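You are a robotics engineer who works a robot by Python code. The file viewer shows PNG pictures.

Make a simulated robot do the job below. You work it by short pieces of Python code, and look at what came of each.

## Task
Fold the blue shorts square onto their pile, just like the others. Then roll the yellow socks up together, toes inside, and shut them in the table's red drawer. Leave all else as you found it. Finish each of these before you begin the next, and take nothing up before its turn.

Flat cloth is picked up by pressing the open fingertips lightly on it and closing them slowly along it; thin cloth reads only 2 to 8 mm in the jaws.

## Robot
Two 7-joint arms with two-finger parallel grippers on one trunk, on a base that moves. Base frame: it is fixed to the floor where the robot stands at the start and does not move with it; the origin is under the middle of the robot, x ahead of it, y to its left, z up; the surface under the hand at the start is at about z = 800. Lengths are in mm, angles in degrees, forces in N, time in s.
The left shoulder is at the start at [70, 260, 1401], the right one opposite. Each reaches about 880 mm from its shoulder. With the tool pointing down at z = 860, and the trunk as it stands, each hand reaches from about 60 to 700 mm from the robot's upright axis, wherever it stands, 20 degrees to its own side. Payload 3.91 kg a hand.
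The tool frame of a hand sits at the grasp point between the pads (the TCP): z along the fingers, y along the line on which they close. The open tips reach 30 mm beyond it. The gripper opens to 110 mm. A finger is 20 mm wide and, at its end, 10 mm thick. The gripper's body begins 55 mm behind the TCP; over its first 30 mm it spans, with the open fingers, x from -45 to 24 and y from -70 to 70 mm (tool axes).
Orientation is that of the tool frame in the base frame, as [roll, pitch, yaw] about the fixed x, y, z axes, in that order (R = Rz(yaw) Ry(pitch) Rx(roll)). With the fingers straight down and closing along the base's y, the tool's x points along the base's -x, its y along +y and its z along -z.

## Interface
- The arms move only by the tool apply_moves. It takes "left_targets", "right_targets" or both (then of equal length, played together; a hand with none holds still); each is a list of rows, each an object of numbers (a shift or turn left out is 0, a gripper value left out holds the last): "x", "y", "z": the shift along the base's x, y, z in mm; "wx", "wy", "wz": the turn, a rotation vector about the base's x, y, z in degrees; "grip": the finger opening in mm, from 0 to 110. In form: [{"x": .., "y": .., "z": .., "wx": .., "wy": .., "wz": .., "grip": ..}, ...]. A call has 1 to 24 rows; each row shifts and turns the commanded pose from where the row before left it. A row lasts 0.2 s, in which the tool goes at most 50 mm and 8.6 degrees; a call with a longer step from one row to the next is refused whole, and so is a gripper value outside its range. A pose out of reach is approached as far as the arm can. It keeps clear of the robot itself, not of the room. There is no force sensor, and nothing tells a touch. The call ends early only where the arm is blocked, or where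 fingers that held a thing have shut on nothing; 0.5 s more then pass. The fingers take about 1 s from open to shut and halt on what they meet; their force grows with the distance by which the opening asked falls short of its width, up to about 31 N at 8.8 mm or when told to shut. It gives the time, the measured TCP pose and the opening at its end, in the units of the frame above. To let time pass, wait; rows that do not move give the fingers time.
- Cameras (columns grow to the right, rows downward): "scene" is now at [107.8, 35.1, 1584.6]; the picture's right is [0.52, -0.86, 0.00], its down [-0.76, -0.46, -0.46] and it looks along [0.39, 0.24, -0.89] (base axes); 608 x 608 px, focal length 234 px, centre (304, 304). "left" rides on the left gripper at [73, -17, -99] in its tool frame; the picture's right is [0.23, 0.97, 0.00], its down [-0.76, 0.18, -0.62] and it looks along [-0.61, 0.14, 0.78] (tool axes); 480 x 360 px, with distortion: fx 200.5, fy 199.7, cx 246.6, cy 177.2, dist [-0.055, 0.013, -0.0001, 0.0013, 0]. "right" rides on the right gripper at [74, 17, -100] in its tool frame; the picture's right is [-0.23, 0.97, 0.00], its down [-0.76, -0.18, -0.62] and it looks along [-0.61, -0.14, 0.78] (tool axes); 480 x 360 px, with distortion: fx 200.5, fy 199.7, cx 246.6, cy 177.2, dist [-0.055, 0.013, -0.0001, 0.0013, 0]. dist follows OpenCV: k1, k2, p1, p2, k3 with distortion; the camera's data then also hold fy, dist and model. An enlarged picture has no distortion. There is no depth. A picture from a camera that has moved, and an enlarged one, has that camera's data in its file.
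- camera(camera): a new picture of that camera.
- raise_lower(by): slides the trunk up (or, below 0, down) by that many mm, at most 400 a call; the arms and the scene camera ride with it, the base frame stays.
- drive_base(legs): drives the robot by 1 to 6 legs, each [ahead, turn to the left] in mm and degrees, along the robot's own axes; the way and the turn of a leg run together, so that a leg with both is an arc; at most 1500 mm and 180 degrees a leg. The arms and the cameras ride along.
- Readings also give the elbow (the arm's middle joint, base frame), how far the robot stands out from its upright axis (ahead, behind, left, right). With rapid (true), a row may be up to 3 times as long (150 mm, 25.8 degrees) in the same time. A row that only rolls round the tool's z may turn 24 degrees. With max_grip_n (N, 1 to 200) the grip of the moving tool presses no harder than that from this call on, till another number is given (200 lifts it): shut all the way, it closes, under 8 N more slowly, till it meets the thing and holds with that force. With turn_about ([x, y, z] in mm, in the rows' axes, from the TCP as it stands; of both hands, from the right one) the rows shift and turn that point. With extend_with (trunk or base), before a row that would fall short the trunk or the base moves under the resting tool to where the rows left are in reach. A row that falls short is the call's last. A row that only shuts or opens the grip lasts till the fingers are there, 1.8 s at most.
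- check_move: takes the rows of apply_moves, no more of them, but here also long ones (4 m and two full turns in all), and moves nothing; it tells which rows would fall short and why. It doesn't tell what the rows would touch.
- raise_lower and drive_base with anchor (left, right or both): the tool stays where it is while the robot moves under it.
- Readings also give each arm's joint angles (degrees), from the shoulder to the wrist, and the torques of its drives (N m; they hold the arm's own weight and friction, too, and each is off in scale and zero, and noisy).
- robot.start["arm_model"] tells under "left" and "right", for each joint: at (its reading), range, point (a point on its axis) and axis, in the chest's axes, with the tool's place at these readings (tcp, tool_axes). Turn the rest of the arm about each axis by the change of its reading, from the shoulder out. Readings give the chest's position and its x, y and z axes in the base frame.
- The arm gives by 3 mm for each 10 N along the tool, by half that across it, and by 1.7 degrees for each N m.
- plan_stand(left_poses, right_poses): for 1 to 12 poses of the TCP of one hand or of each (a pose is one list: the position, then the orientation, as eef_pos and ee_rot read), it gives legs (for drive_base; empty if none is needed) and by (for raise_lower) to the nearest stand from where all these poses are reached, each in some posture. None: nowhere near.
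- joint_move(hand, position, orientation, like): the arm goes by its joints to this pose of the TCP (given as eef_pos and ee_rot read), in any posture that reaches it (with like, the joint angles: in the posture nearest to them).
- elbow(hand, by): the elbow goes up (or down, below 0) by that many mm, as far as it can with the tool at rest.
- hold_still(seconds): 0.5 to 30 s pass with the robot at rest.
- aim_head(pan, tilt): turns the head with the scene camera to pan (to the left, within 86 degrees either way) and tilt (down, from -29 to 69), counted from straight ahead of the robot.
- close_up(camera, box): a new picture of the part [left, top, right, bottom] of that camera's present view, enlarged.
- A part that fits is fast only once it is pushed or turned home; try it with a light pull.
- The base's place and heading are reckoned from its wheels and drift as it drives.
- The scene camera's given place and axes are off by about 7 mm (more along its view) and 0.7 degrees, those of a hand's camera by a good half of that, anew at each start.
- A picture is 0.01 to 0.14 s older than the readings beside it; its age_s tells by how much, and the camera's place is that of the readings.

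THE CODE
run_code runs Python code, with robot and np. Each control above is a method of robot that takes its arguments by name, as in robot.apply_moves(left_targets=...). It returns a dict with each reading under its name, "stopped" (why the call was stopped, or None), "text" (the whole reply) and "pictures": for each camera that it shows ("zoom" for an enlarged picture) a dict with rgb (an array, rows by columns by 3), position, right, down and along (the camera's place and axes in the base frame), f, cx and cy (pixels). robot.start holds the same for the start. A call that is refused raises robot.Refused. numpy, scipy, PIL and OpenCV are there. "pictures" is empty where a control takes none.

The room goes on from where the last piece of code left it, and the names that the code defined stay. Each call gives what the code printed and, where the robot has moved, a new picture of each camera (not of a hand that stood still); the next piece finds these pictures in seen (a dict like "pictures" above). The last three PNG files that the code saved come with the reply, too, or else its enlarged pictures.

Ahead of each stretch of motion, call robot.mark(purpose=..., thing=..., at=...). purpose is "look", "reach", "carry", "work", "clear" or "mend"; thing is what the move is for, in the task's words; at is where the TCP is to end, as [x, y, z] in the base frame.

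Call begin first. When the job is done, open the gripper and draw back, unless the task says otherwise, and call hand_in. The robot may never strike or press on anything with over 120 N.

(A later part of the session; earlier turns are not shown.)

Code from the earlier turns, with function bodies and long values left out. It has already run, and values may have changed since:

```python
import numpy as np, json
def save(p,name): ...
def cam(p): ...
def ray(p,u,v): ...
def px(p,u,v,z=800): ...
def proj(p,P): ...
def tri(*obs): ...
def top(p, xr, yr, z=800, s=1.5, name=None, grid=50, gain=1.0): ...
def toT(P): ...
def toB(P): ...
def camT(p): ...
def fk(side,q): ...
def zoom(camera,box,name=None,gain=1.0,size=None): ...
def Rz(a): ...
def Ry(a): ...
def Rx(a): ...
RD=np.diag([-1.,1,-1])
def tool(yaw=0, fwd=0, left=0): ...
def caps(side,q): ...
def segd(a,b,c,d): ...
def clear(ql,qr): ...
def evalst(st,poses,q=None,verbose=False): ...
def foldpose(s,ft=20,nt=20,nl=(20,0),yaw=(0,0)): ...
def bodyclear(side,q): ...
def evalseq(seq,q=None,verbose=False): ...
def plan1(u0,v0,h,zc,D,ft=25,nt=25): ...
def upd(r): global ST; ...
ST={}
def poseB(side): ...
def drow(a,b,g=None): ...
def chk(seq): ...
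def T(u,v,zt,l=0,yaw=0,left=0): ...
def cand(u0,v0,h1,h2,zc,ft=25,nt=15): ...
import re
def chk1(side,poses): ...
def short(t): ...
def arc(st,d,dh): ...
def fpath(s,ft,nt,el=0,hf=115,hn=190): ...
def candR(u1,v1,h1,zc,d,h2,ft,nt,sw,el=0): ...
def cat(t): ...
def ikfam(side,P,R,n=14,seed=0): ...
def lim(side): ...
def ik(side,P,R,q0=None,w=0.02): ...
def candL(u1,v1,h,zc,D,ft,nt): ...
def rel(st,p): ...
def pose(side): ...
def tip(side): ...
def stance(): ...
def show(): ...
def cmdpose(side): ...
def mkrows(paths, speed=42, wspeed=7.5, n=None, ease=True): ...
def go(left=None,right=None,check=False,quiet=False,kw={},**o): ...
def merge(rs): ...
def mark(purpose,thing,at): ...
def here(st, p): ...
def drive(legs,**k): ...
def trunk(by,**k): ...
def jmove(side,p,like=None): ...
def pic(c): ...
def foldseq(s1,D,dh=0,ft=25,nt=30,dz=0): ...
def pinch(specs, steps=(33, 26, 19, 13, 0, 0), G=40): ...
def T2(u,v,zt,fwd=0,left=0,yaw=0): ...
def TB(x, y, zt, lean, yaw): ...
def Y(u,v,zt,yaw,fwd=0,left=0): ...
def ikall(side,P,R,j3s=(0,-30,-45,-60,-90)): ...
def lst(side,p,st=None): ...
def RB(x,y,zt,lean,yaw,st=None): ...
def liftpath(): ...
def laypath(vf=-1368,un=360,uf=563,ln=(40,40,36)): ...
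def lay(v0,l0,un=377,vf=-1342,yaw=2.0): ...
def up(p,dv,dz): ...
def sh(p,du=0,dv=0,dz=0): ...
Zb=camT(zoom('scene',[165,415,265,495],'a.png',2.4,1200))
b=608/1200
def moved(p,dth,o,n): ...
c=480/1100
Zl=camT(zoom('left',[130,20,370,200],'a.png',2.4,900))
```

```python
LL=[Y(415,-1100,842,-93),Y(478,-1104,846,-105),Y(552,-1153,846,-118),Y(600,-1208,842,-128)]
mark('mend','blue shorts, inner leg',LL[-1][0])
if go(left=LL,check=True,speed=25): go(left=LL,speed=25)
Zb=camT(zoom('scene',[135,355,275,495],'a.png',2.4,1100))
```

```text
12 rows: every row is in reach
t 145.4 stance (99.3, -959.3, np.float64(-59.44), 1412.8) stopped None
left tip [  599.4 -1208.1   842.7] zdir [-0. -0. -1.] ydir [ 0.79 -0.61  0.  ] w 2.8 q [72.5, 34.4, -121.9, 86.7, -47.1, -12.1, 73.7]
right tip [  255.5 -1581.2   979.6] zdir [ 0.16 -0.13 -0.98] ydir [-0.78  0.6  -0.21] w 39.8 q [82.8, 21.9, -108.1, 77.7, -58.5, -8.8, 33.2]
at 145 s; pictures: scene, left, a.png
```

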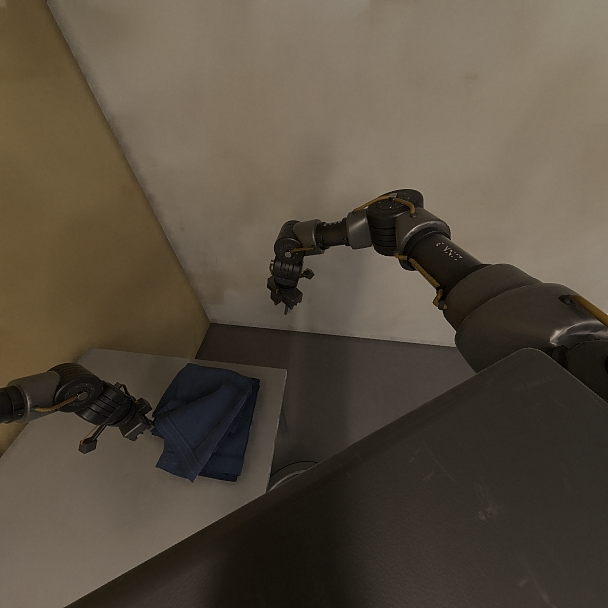

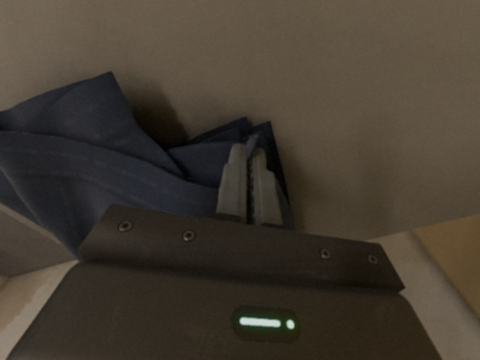

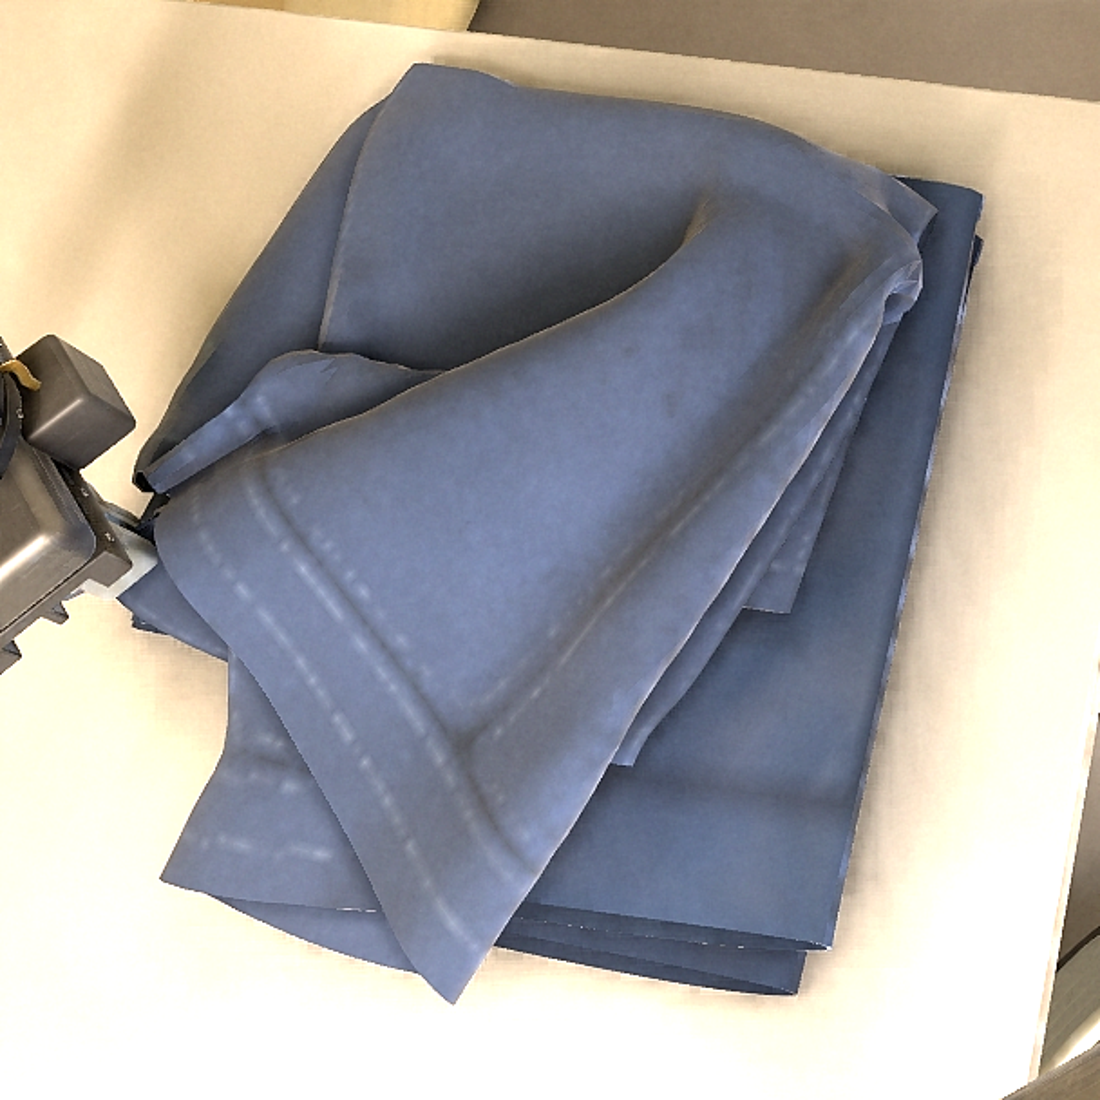

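```python
Zl=camT(zoom('left',[0,40,240,220],'b.png',2.4,1100))
top(Zb,(250,700),(-1470,-1020),z=840,s=2.0,name='c.png',grid=50,gain=2.0);
```

```text
at 145 s; pictures: b.png, c.png
```

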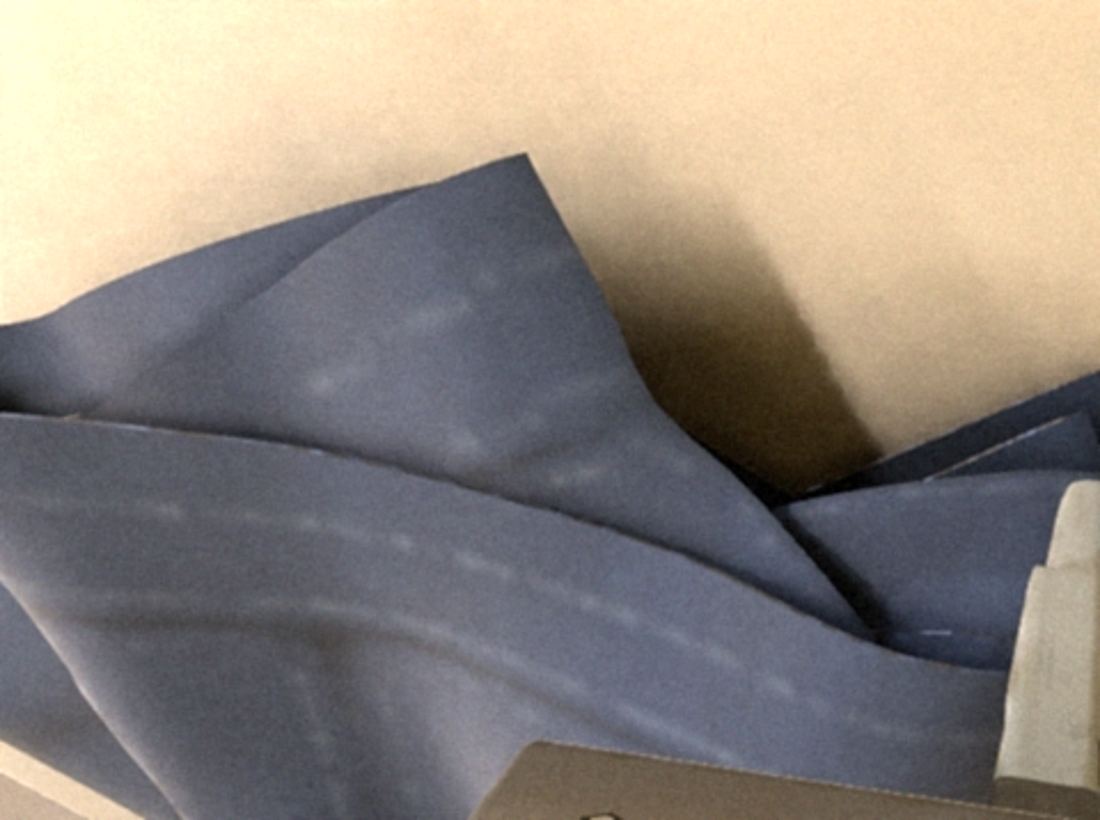

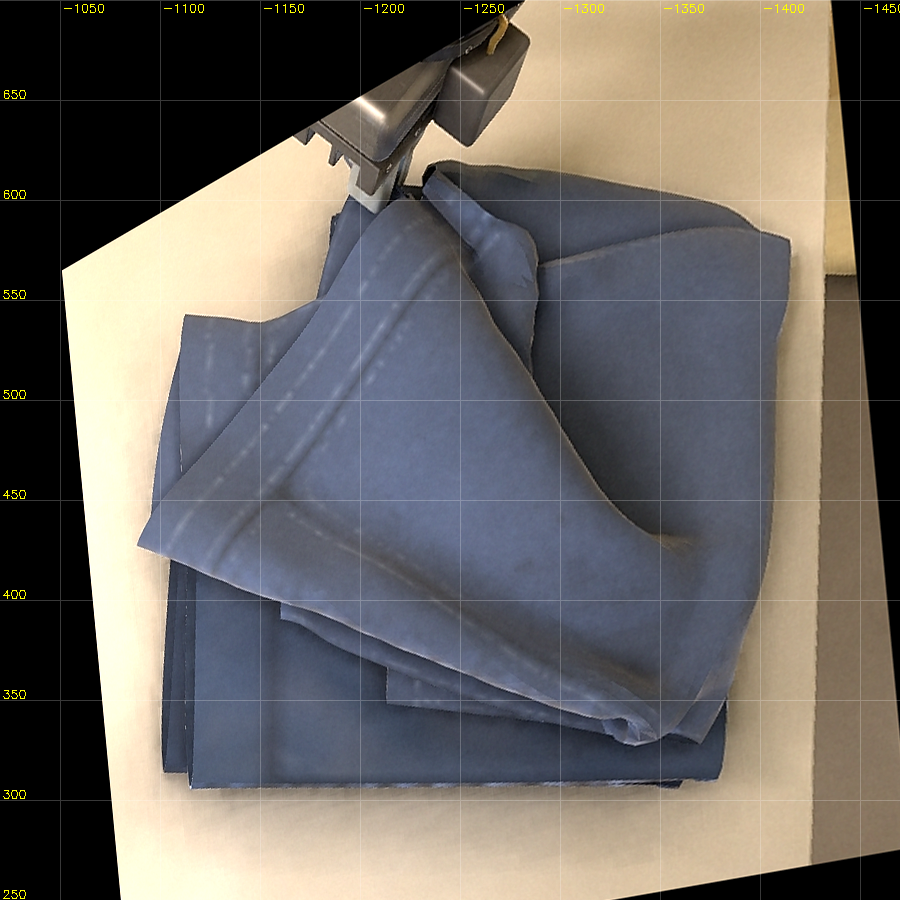

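```python
mark('mend','blue shorts, outer waist corner',[610,-1215,940])
go(left=[(*Y(603,-1204,843,-128),24)],n=2,quiet=True)
go(left=[(*Y(612,-1196,865,-128),24),(*Y(612,-1205,915,-135),45)],speed=25)
Zl=camT(zoom('left',[90,20,370,230],'b.png',2.4,1100))
Zb=camT(zoom('scene',[135,355,275,495],'a.png',2.4,1100))
```

```text
t 147.4 stance (99.3, -959.3, np.float64(-59.44), 1412.7) stopped None
left tip [  611.4 -1204.9   915.2] zdir [-0. -0. -1.] ydir [ 0.71 -0.71 -0.  ] w 44.8 q [81.1, 39.3, -120.6, 96.8, -54.5, -10.8, 70.7]
right tip [  255.5 -1581.1   979.7] zdir [ 0.16 -0.13 -0.98] ydir [-0.78  0.6  -0.2 ] w 39.8 q [82.8, 21.9, -108.0, 77.7, -58.5, -8.8, 33.2]
at 147 s; pictures: scene, left, b.png, a.png
```

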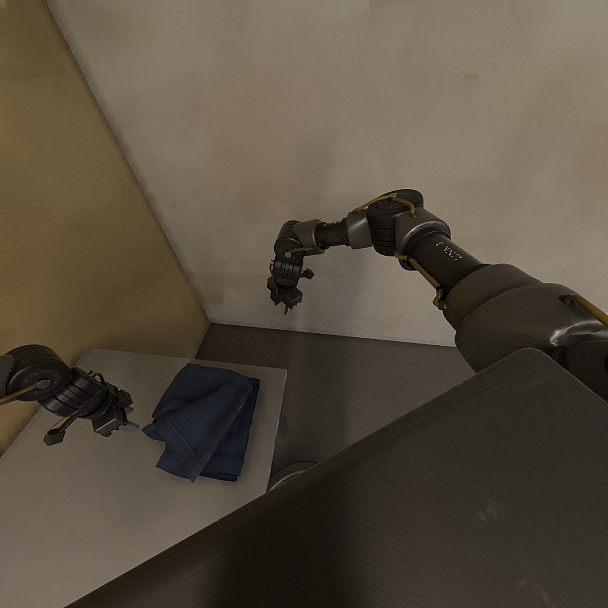

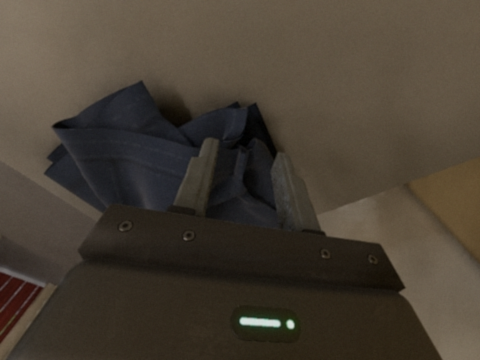

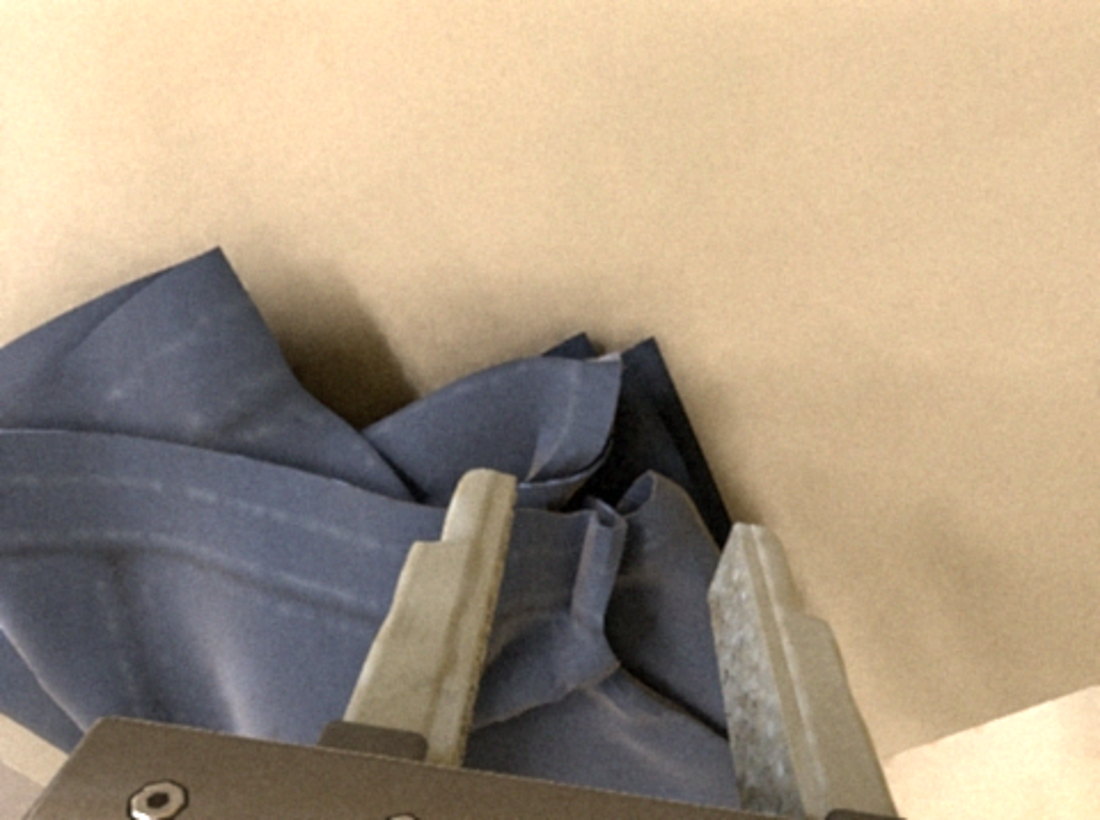

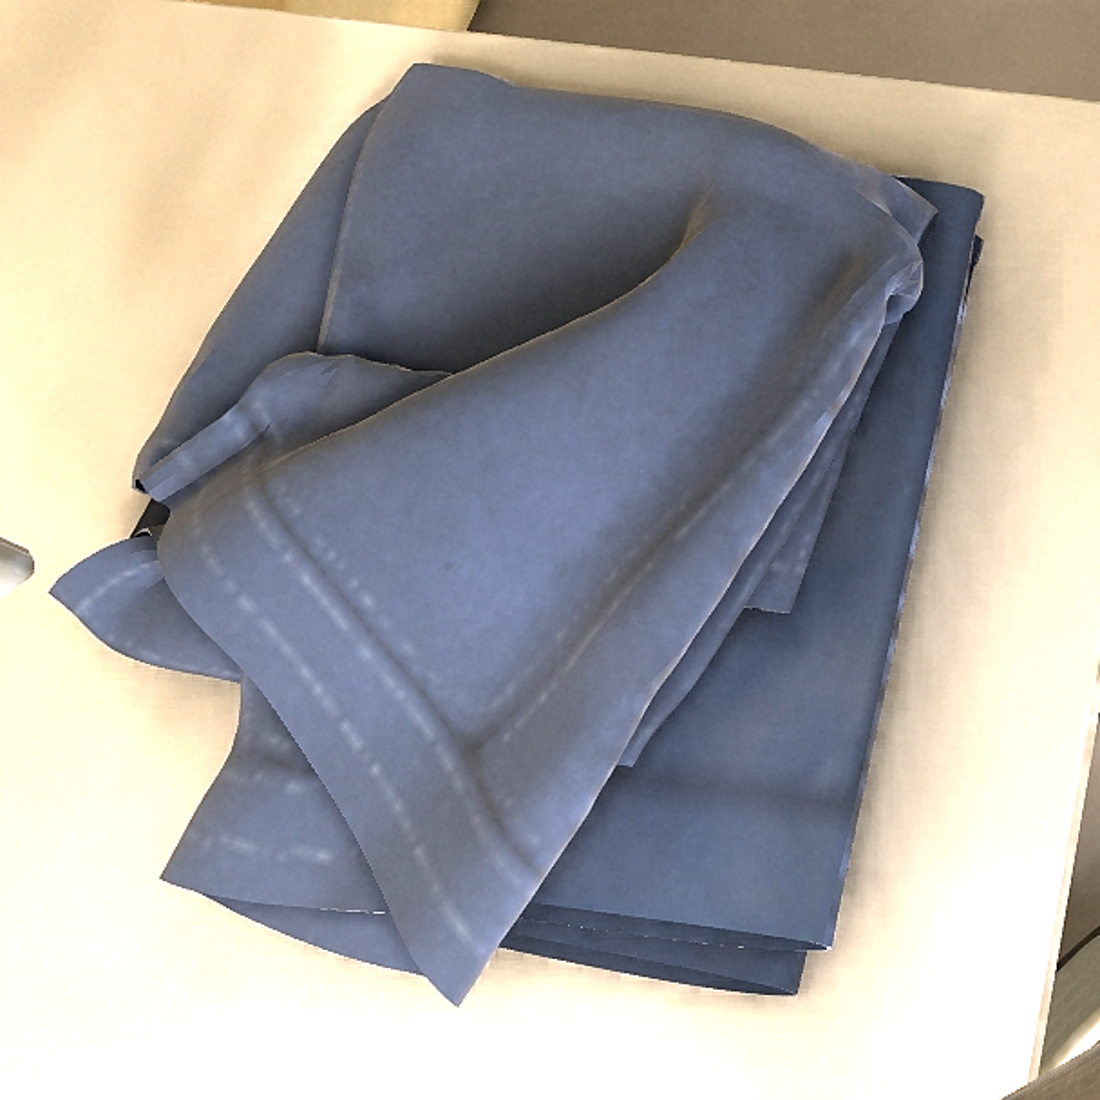

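```python
c=480/1100;b=608/1100
for nm,p,q in [('fin tip',(603,513),(152,492)),('fin root',(592,628),(255,420)),('inner waist corner',(218,248),(161,878)),('inner hem corner',(620,357),(49,592))]:
    print(nm,tri((Zl,p[0]*c,p[1]*c),(Zb,q[0]*b,q[1]*b)),[px(Zl,p[0]*c,p[1]*c,z)[:2].tolist() for z in(840,855)])
```

```text
fin tip (array([  591.7, -1227. ,   867. ]), [0.8, 0.8]) [[582.8, -1241.0], [587.8, -1233.7]]
fin root (array([  566.5, -1257.3,   866.8]), [2.9, 2.9]) [[554.2, -1278.6], [561.3, -1268.4]]
inner waist corner (array([  542. , -1119.3,   839.1]), [6.4, 6.4]) [[541.9, -1125.8], [549.9, -1126.9]]
inner hem corner (array([  616.6, -1193.6,   860.4]), [2.3, 2.3]) [[613.2, -1202.1], [615.9, -1197.6]]
at 147 s; pictures: none, as the robot has not moved
```

```python
mark('mend','blue shorts, outer waist corner',[579,-1245,876])
go(left=[(*Y(582,-1241,880,-129),30),(*Y(579,-1245,846,-129),30)],speed=25,quiet=True)
pinch(dict(left=[0,0,0]),steps=(16,0,0),G=30)
if ST['left_width']>1.5:
    mark('mend','blue shorts, outer waist corner',[543,-1140,880])
    go(left=[Y(578,-1225,878,-122),Y(556,-1160,878,-100),Y(543,-1138,851,-90)],speed=25)
Zl=camT(zoom('left',[90,20,370,230],'b.png',2.4,1100))
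Zb=camT(zoom('scene',[135,355,275,495],'a.png',2.4,1100))
```

```text
t 150.5 stance (99.3, -959.3, np.float64(-59.44), 1412.0) stopped None
left tip [  578.2 -1245.1   846.5] zdir [ 0.  0. -1.] ydir [ 0.78 -0.63  0.  ] w 3.2 q [72.7, 28.7, -120.1, 82.7, -50.3, -10.6, 75.3]
right tip [  255.3 -1581.5   979.6] zdir [ 0.16 -0.13 -0.98] ydir [-0.78  0.6  -0.21] w 39.8 q [82.9, 22.0, -108.0, 77.8, -58.6, -8.8, 33.3]
t 152.3 stance (99.3, -959.3, np.float64(-59.44), 1413.2) stopped None
left tip [  542.3 -1138.2   850.6] zdir [ 0. -0. -1.] ydir [ 1. -0.  0.] w 3.0 q [66.2, 40.7, -115.5, 104.5, -53.2, -27.1, 118.6]
right tip [  255.5 -1581.4   979.6] zdir [ 0.16 -0.13 -0.98] ydir [-0.78  0.6  -0.2 ] w 39.8 q [82.8, 21.9, -108.1, 77.6, -58.5, -8.8, 33.2]
at 153 s; pictures: scene, left, b.png, a.png
```

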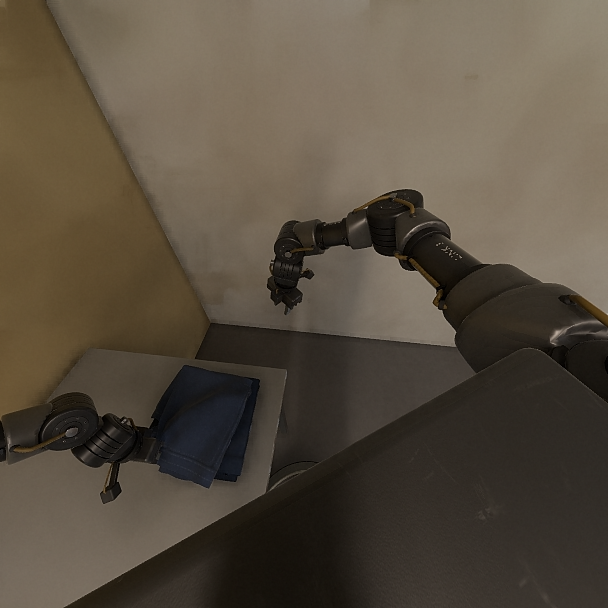

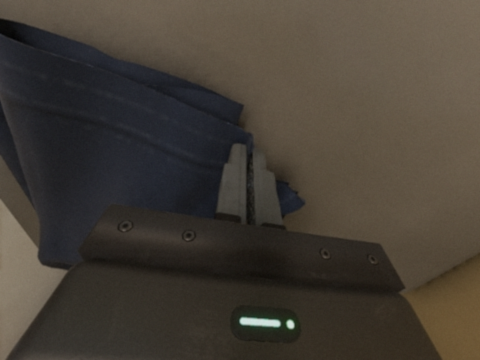

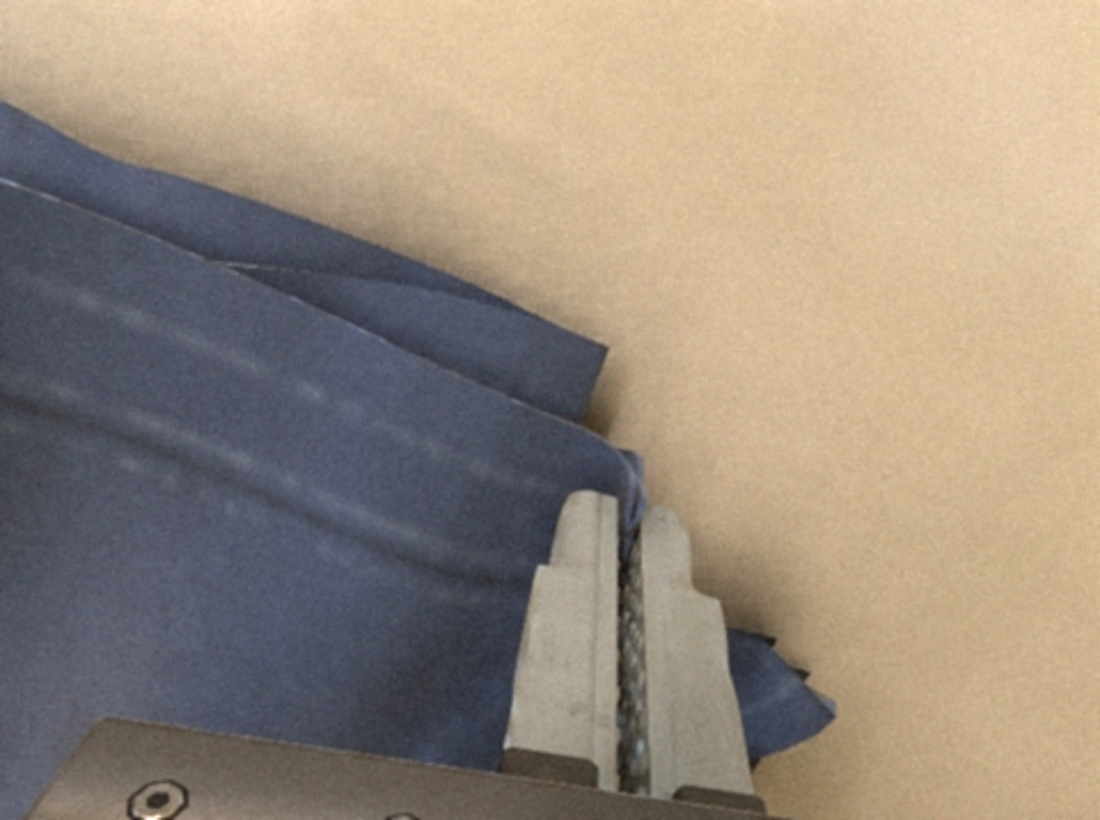

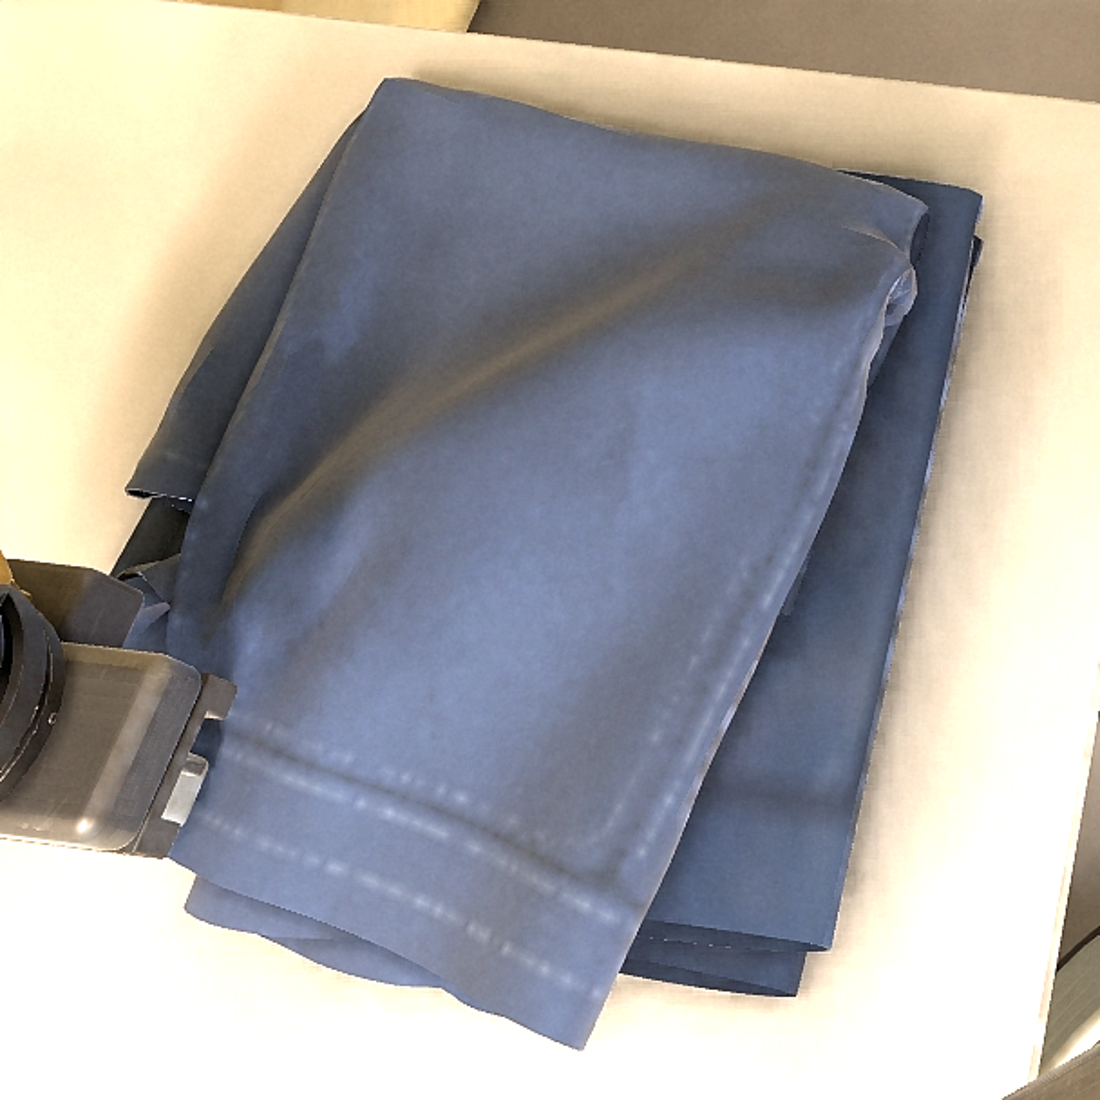

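```python
def E(u,v,zt,yaw,fwd,roll=0,left=0):
    R=Rx(left)@Ry(-fwd)@Rz(yaw)@RD@Rz(roll); return (np.array([u,v,zt],float)-30*R[:,2],R)
st=stance()
for h in (st[2],-68):
  for vo,zo in ((-1480,1080),(-1550,1030)):
    s2=(st[0],st[1],h,st[3])
    seq=[(st,E(570,-1135,880,-90,-30),E(250,-1250,960,75,30)),(st,E(560,-1135,870,-90,-50),E(335,-1107,865,90,50)),(st,E(518,-1135,840,-90,-50),E(388,-1107,843,90,50)),
         (st,E(500,-1250,1000,-90,-40,-35),E(355,-1240,1000,90,40,35)),(s2,E(500,-1250,1000,-90,-40,-35),E(355,-1240,1000,90,40,35)),(s2,E(495,vo,zo,-90,-22,-70),E(345,vo,zo,90,30,70))]
    print(h,vo,re.sub(r'; with extend.*?reach\)','',chk(seq)['text']))
Zl=camT(zoom('left',[0,0,280,210],'b.png',2.4,1100))
```

```text
-59.44 -1480 every row is in reach
-59.44 -1550 left hand would fall short: row 6 (row 6: joint 7 at its end (1 is at the shoulder); short by 65.0 mm and 9.0 degrees; no clear posture reaches the last pose from here; it does with the base 100.0 mm ahead and 0.0 to the left; it does with the tool turned by [-22.0, -18.0, 10.0] degrees about the base axes
-68 -1480 every row is in reach
-68 -1550 left hand would fall short: row 6 (row 6: joint 7 at its end (1 is at the shoulder); short by 26.0 mm and 3.0 degrees; another posture of the arm reaches the last pose
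at 153 s; pictures: scene, b.png
```

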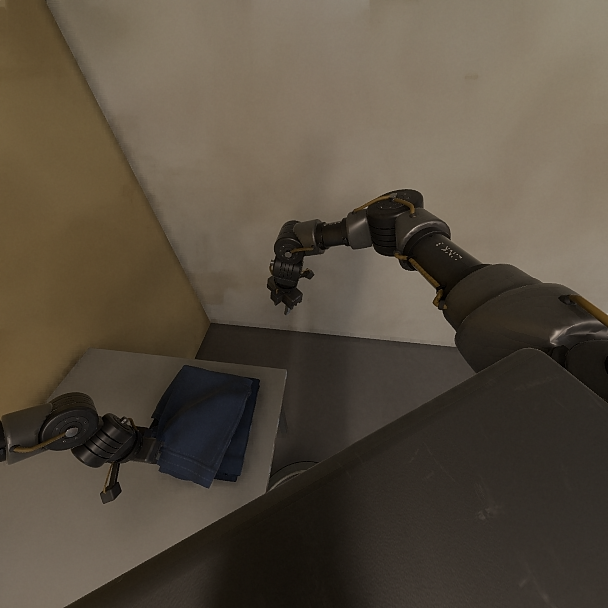

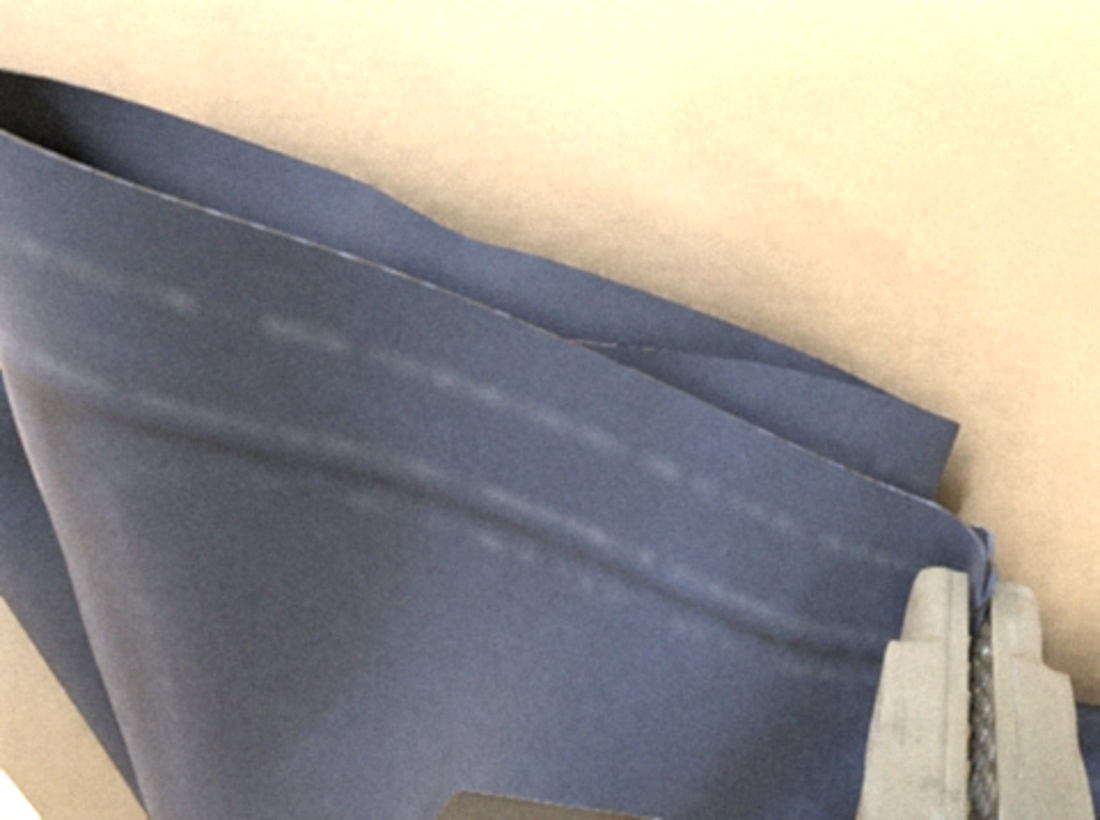

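```python
mark('mend','blue shorts, waistband ends',[560,-1135,880])
go(left=[Y(538,-1132,849,-90)],n=1,quiet=True)
go(left=[(*Y(546,-1132,852,-90),22)],n=2,quiet=True)
LL=[(*E(570,-1132,875,-90,-18),45),(*E(585,-1132,875,-90,-38),45),(*E(575,-1132,862,-90,-50),45)]
RR=[(*E(262,-1430,965,62,20),45),(*E(290,-1220,925,80,40),45),(*E(325,-1107,880,90,50),45)]
if go(left=LL,right=RR,check=True): go(left=LL,right=RR)
Zl=camT(zoom('left',[90,20,370,230],'b.png',2.2,1000))
Zr=camT(zoom('right',[110,20,390,230],'c.png',2.2,1000))
Zb=camT(zoom('scene',[135,355,275,495],'a.png',2.4,1000))
```

```text
14 rows: every row is in reach
t 158.2 stance (99.3, -959.3, np.float64(-59.44), 1411.9) stopped None
left tip [  574.7 -1132.5   862.1] zdir [-0.76  0.   -0.65] ydir [ 0.65 -0.   -0.76] w 45.0 q [62.3, 41.3, -117.8, 60.0, -46.1, 51.7, 81.8]
right tip [  323.9 -1106.8   880.8] zdir [ 0.76 -0.   -0.64] ydir [-0.64  0.   -0.76] w 44.8 q [32.0, 9.9, -123.5, 105.6, 42.0, -51.2, -59.7]
at 158 s; pictures: scene, right, left, b.png, c.png, a.png
```

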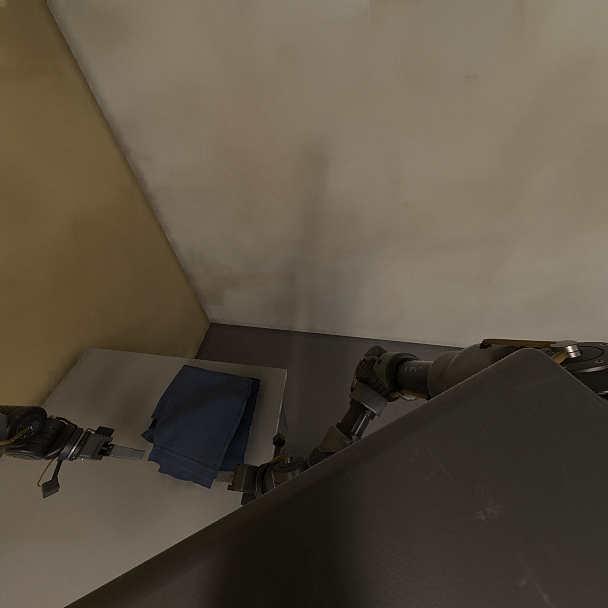

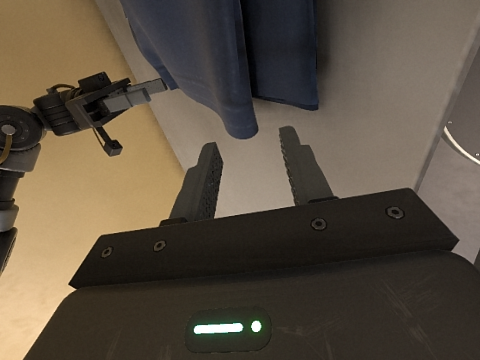

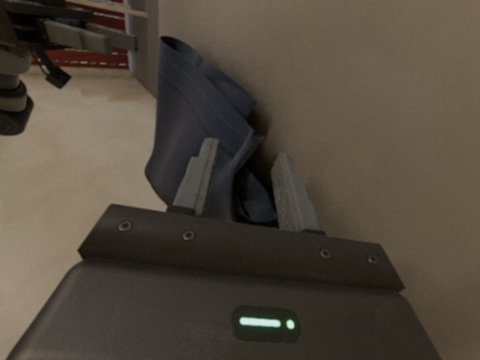

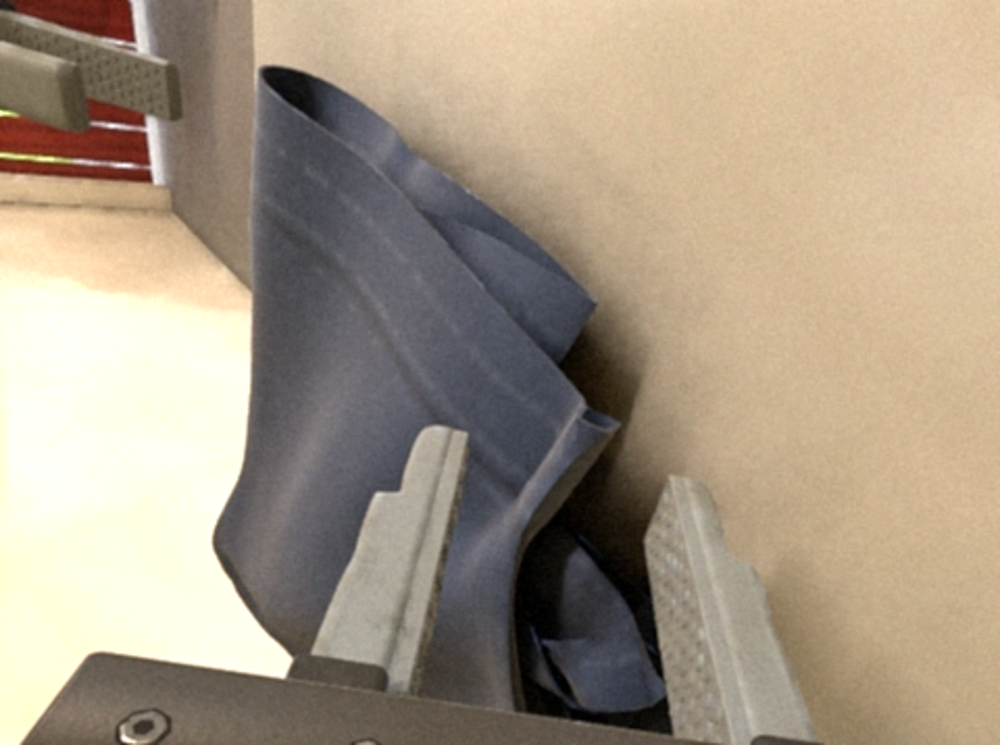

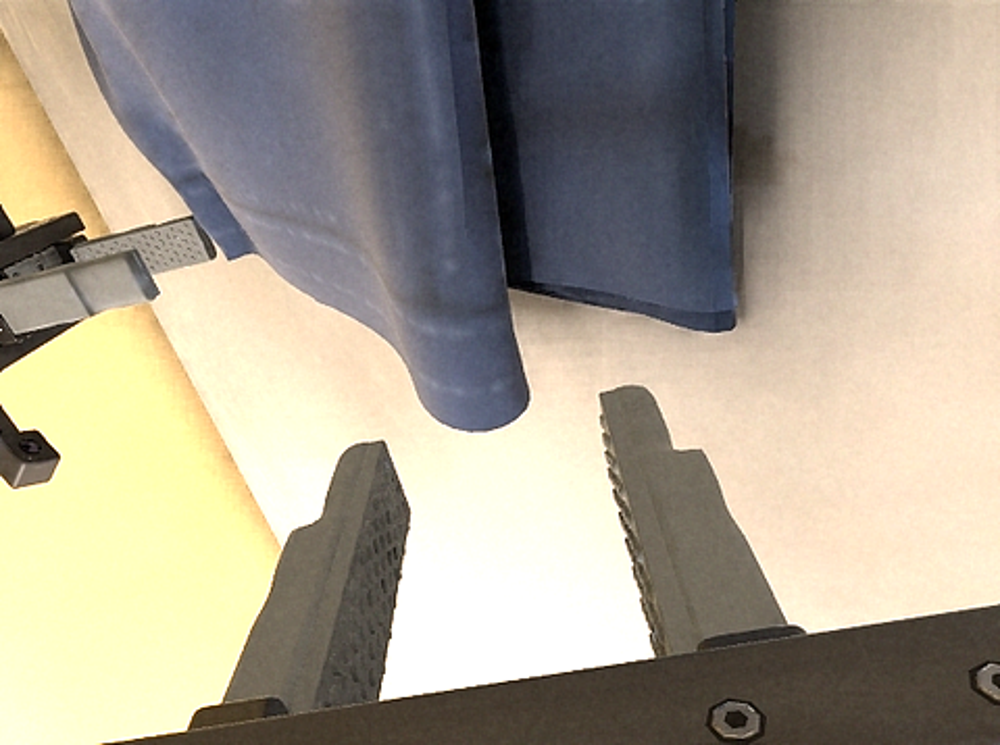

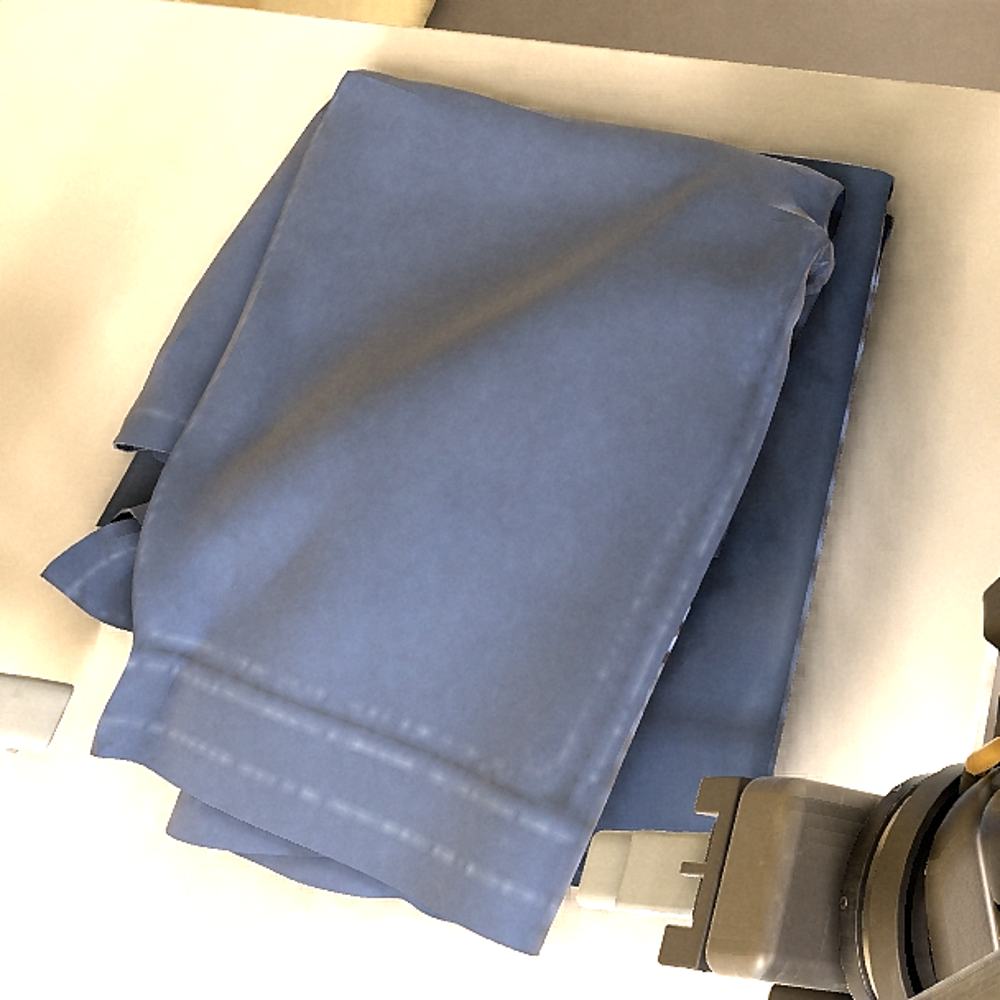

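```python
c=.48;b=.608
print('outer corner',tri((Zl,619*c,426*c),(Zb,91*b,753*b)),tri((Zl,619*c,426*c),(Zr,229*c,260*c)))
print('inner corner',tri((Zl,596*c,304*c),(Zb,167*b,832*b)))
print('near end',tri((Zl,262*c,68*c),(Zb,539*b,953*b)),tri((Zl,262*c,68*c),(Zr,500*c,426*c)))
print('near end lower',tri((Zl,315*c,80*c),(Zr,528*c,395*c)))
```

```text
outer corner (array([  570.7, -1126.8,   841.3]), [2.2, 2.2]) (array([  570.2, -1125.6,   840.1]), [3.8, 3.8])
inner corner (array([  538.2, -1108.8,   824.8]), [4.8, 4.8])
near end (array([  375.9, -1088.5,   845. ]), [6.6, 6.6]) (array([  369.1, -1091.3,   844.8]), [5.2, 5.2])
near end lower (array([  375.2, -1091.5,   827.7]), [4.8, 4.8])
at 158 s; pictures: none, as the robot has not moved
```

```python
LL=[(*E(598,-1141,848,-90,-50),56),(*E(585,-1141,835,-90,-50),56),(*E(514,-1141,834,-90,-50),56)]
RR=[(*E(330,-1106,860,90,50),50),(*E(345,-1106,840,90,50),50),(*E(396,-1106,840,90,50),50)]
mark('mend','blue shorts, waistband ends',LL[-1][0])
if go(left=LL,right=RR,check=True,speed=22):
    go(left=LL,right=RR,speed=22,quiet=True)
    Zl=camT(zoom('left',[130,50,350,215],'a.png',2.2,800))
    pinch(dict(left=[0,0,0],right=[0,0,0]),steps=(40,26,14,0,0),G=56)
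    Zl=camT(zoom('left',[130,50,350,215],'b.png',2.2,800)); Zr=camT(zoom('right',[130,50,350,215],'c.png',2.2,800))
```

```text
7 rows: every row is in reach
t 167.4 stance (99.3, -959.3, np.float64(-59.44), 1412.3) stopped None
left tip [  513.2 -1141.2   835.1] zdir [-0.77 -0.   -0.64] ydir [ 0.64 -0.   -0.77] w 7.5 q [55.8, 39.5, -110.1, 64.7, -44.7, 43.0, 85.3]
right tip [  395.1 -1106.2   840.6] zdir [ 0.76 -0.   -0.64] ydir [-0.64  0.   -0.76] w 3.8 q [31.5, 2.2, -116.9, 88.2, 25.5, -44.9, -45.8]
at 168 s; pictures: scene, right, left, a.png, b.png, c.png
```

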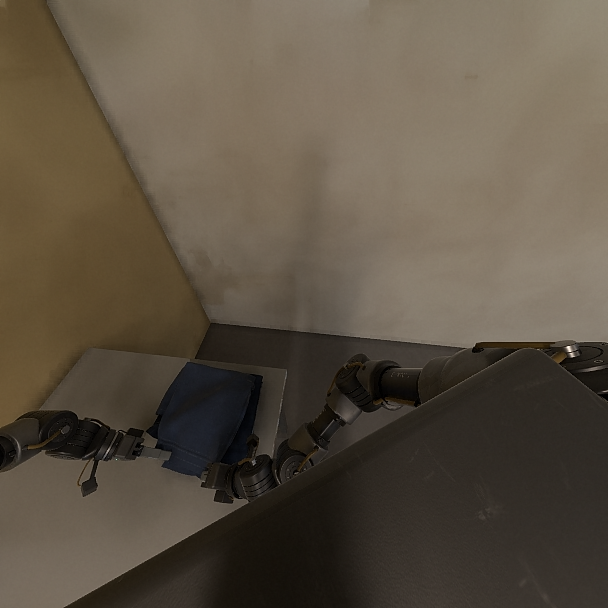

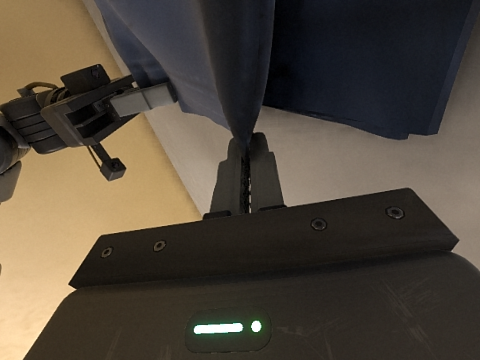

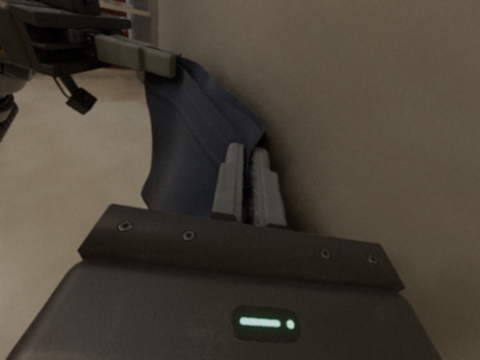

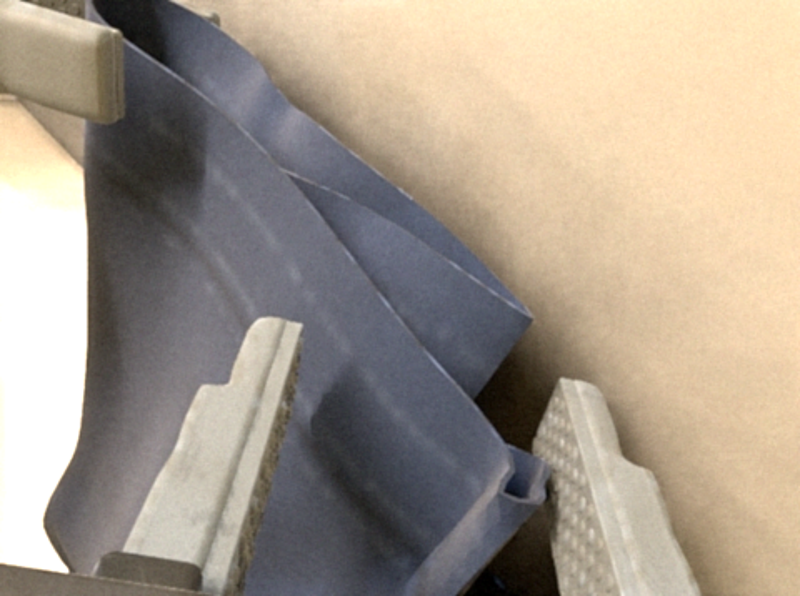

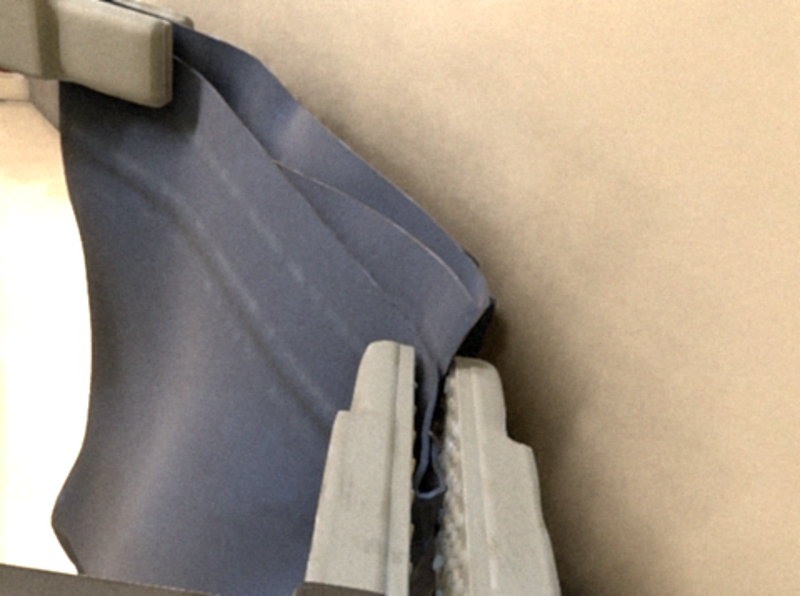

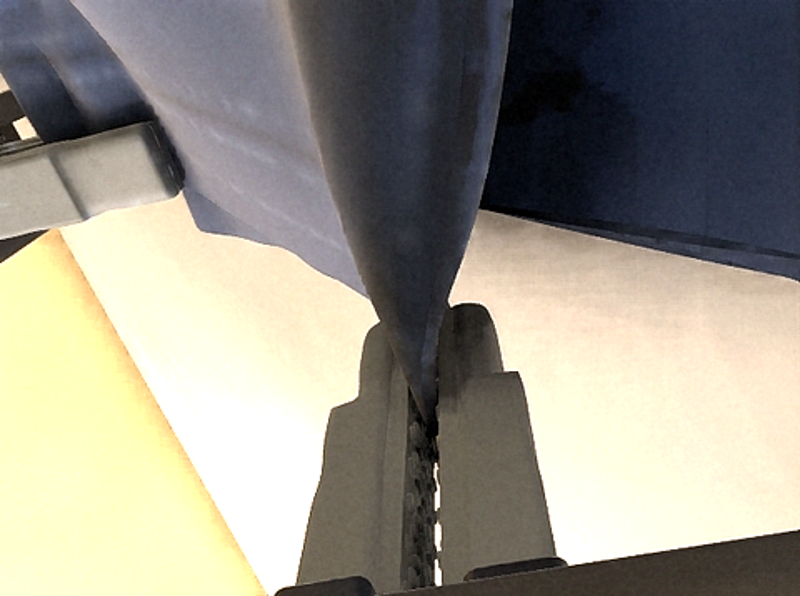

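```python
LL=[E(505,-1150,880,-90,-48,-5),E(490,-1185,945,-90,-45,-20)]
RR=[E(385,-1122,885,90,48,5),E(368,-1170,948,90,45,20)]
mark('mend','blue shorts, open the cross fold',LL[-1][0])
if go(left=LL,right=RR,check=True,speed=25): go(left=LL,right=RR,speed=25)
Zl=camT(zoom('left',[110,20,390,230],'b.png',2.2,900))
Zb=camT(zoom('scene',[135,345,285,495],'a.png',2.4,1000))
```

```text
6 rows: every row is in reach
t 169.4 stance (99.3, -959.3, np.float64(-59.44), 1412.1) stopped None
left tip [  488.5 -1185.4   945.8] zdir [-0.71 -0.   -0.71] ydir [ 0.66  0.34 -0.67] w 7.2 q [64.9, 46.7, -99.2, 90.1, -53.7, 27.4, 121.3]
right tip [  366.6 -1171.4   948.9] zdir [ 0.71  0.   -0.71] ydir [-0.66  0.34 -0.67] w 3.5 q [33.1, 13.9, -93.2, 114.0, -5.4, -62.0, -19.9]
at 170 s; pictures: scene, right, left, b.png, a.png
```

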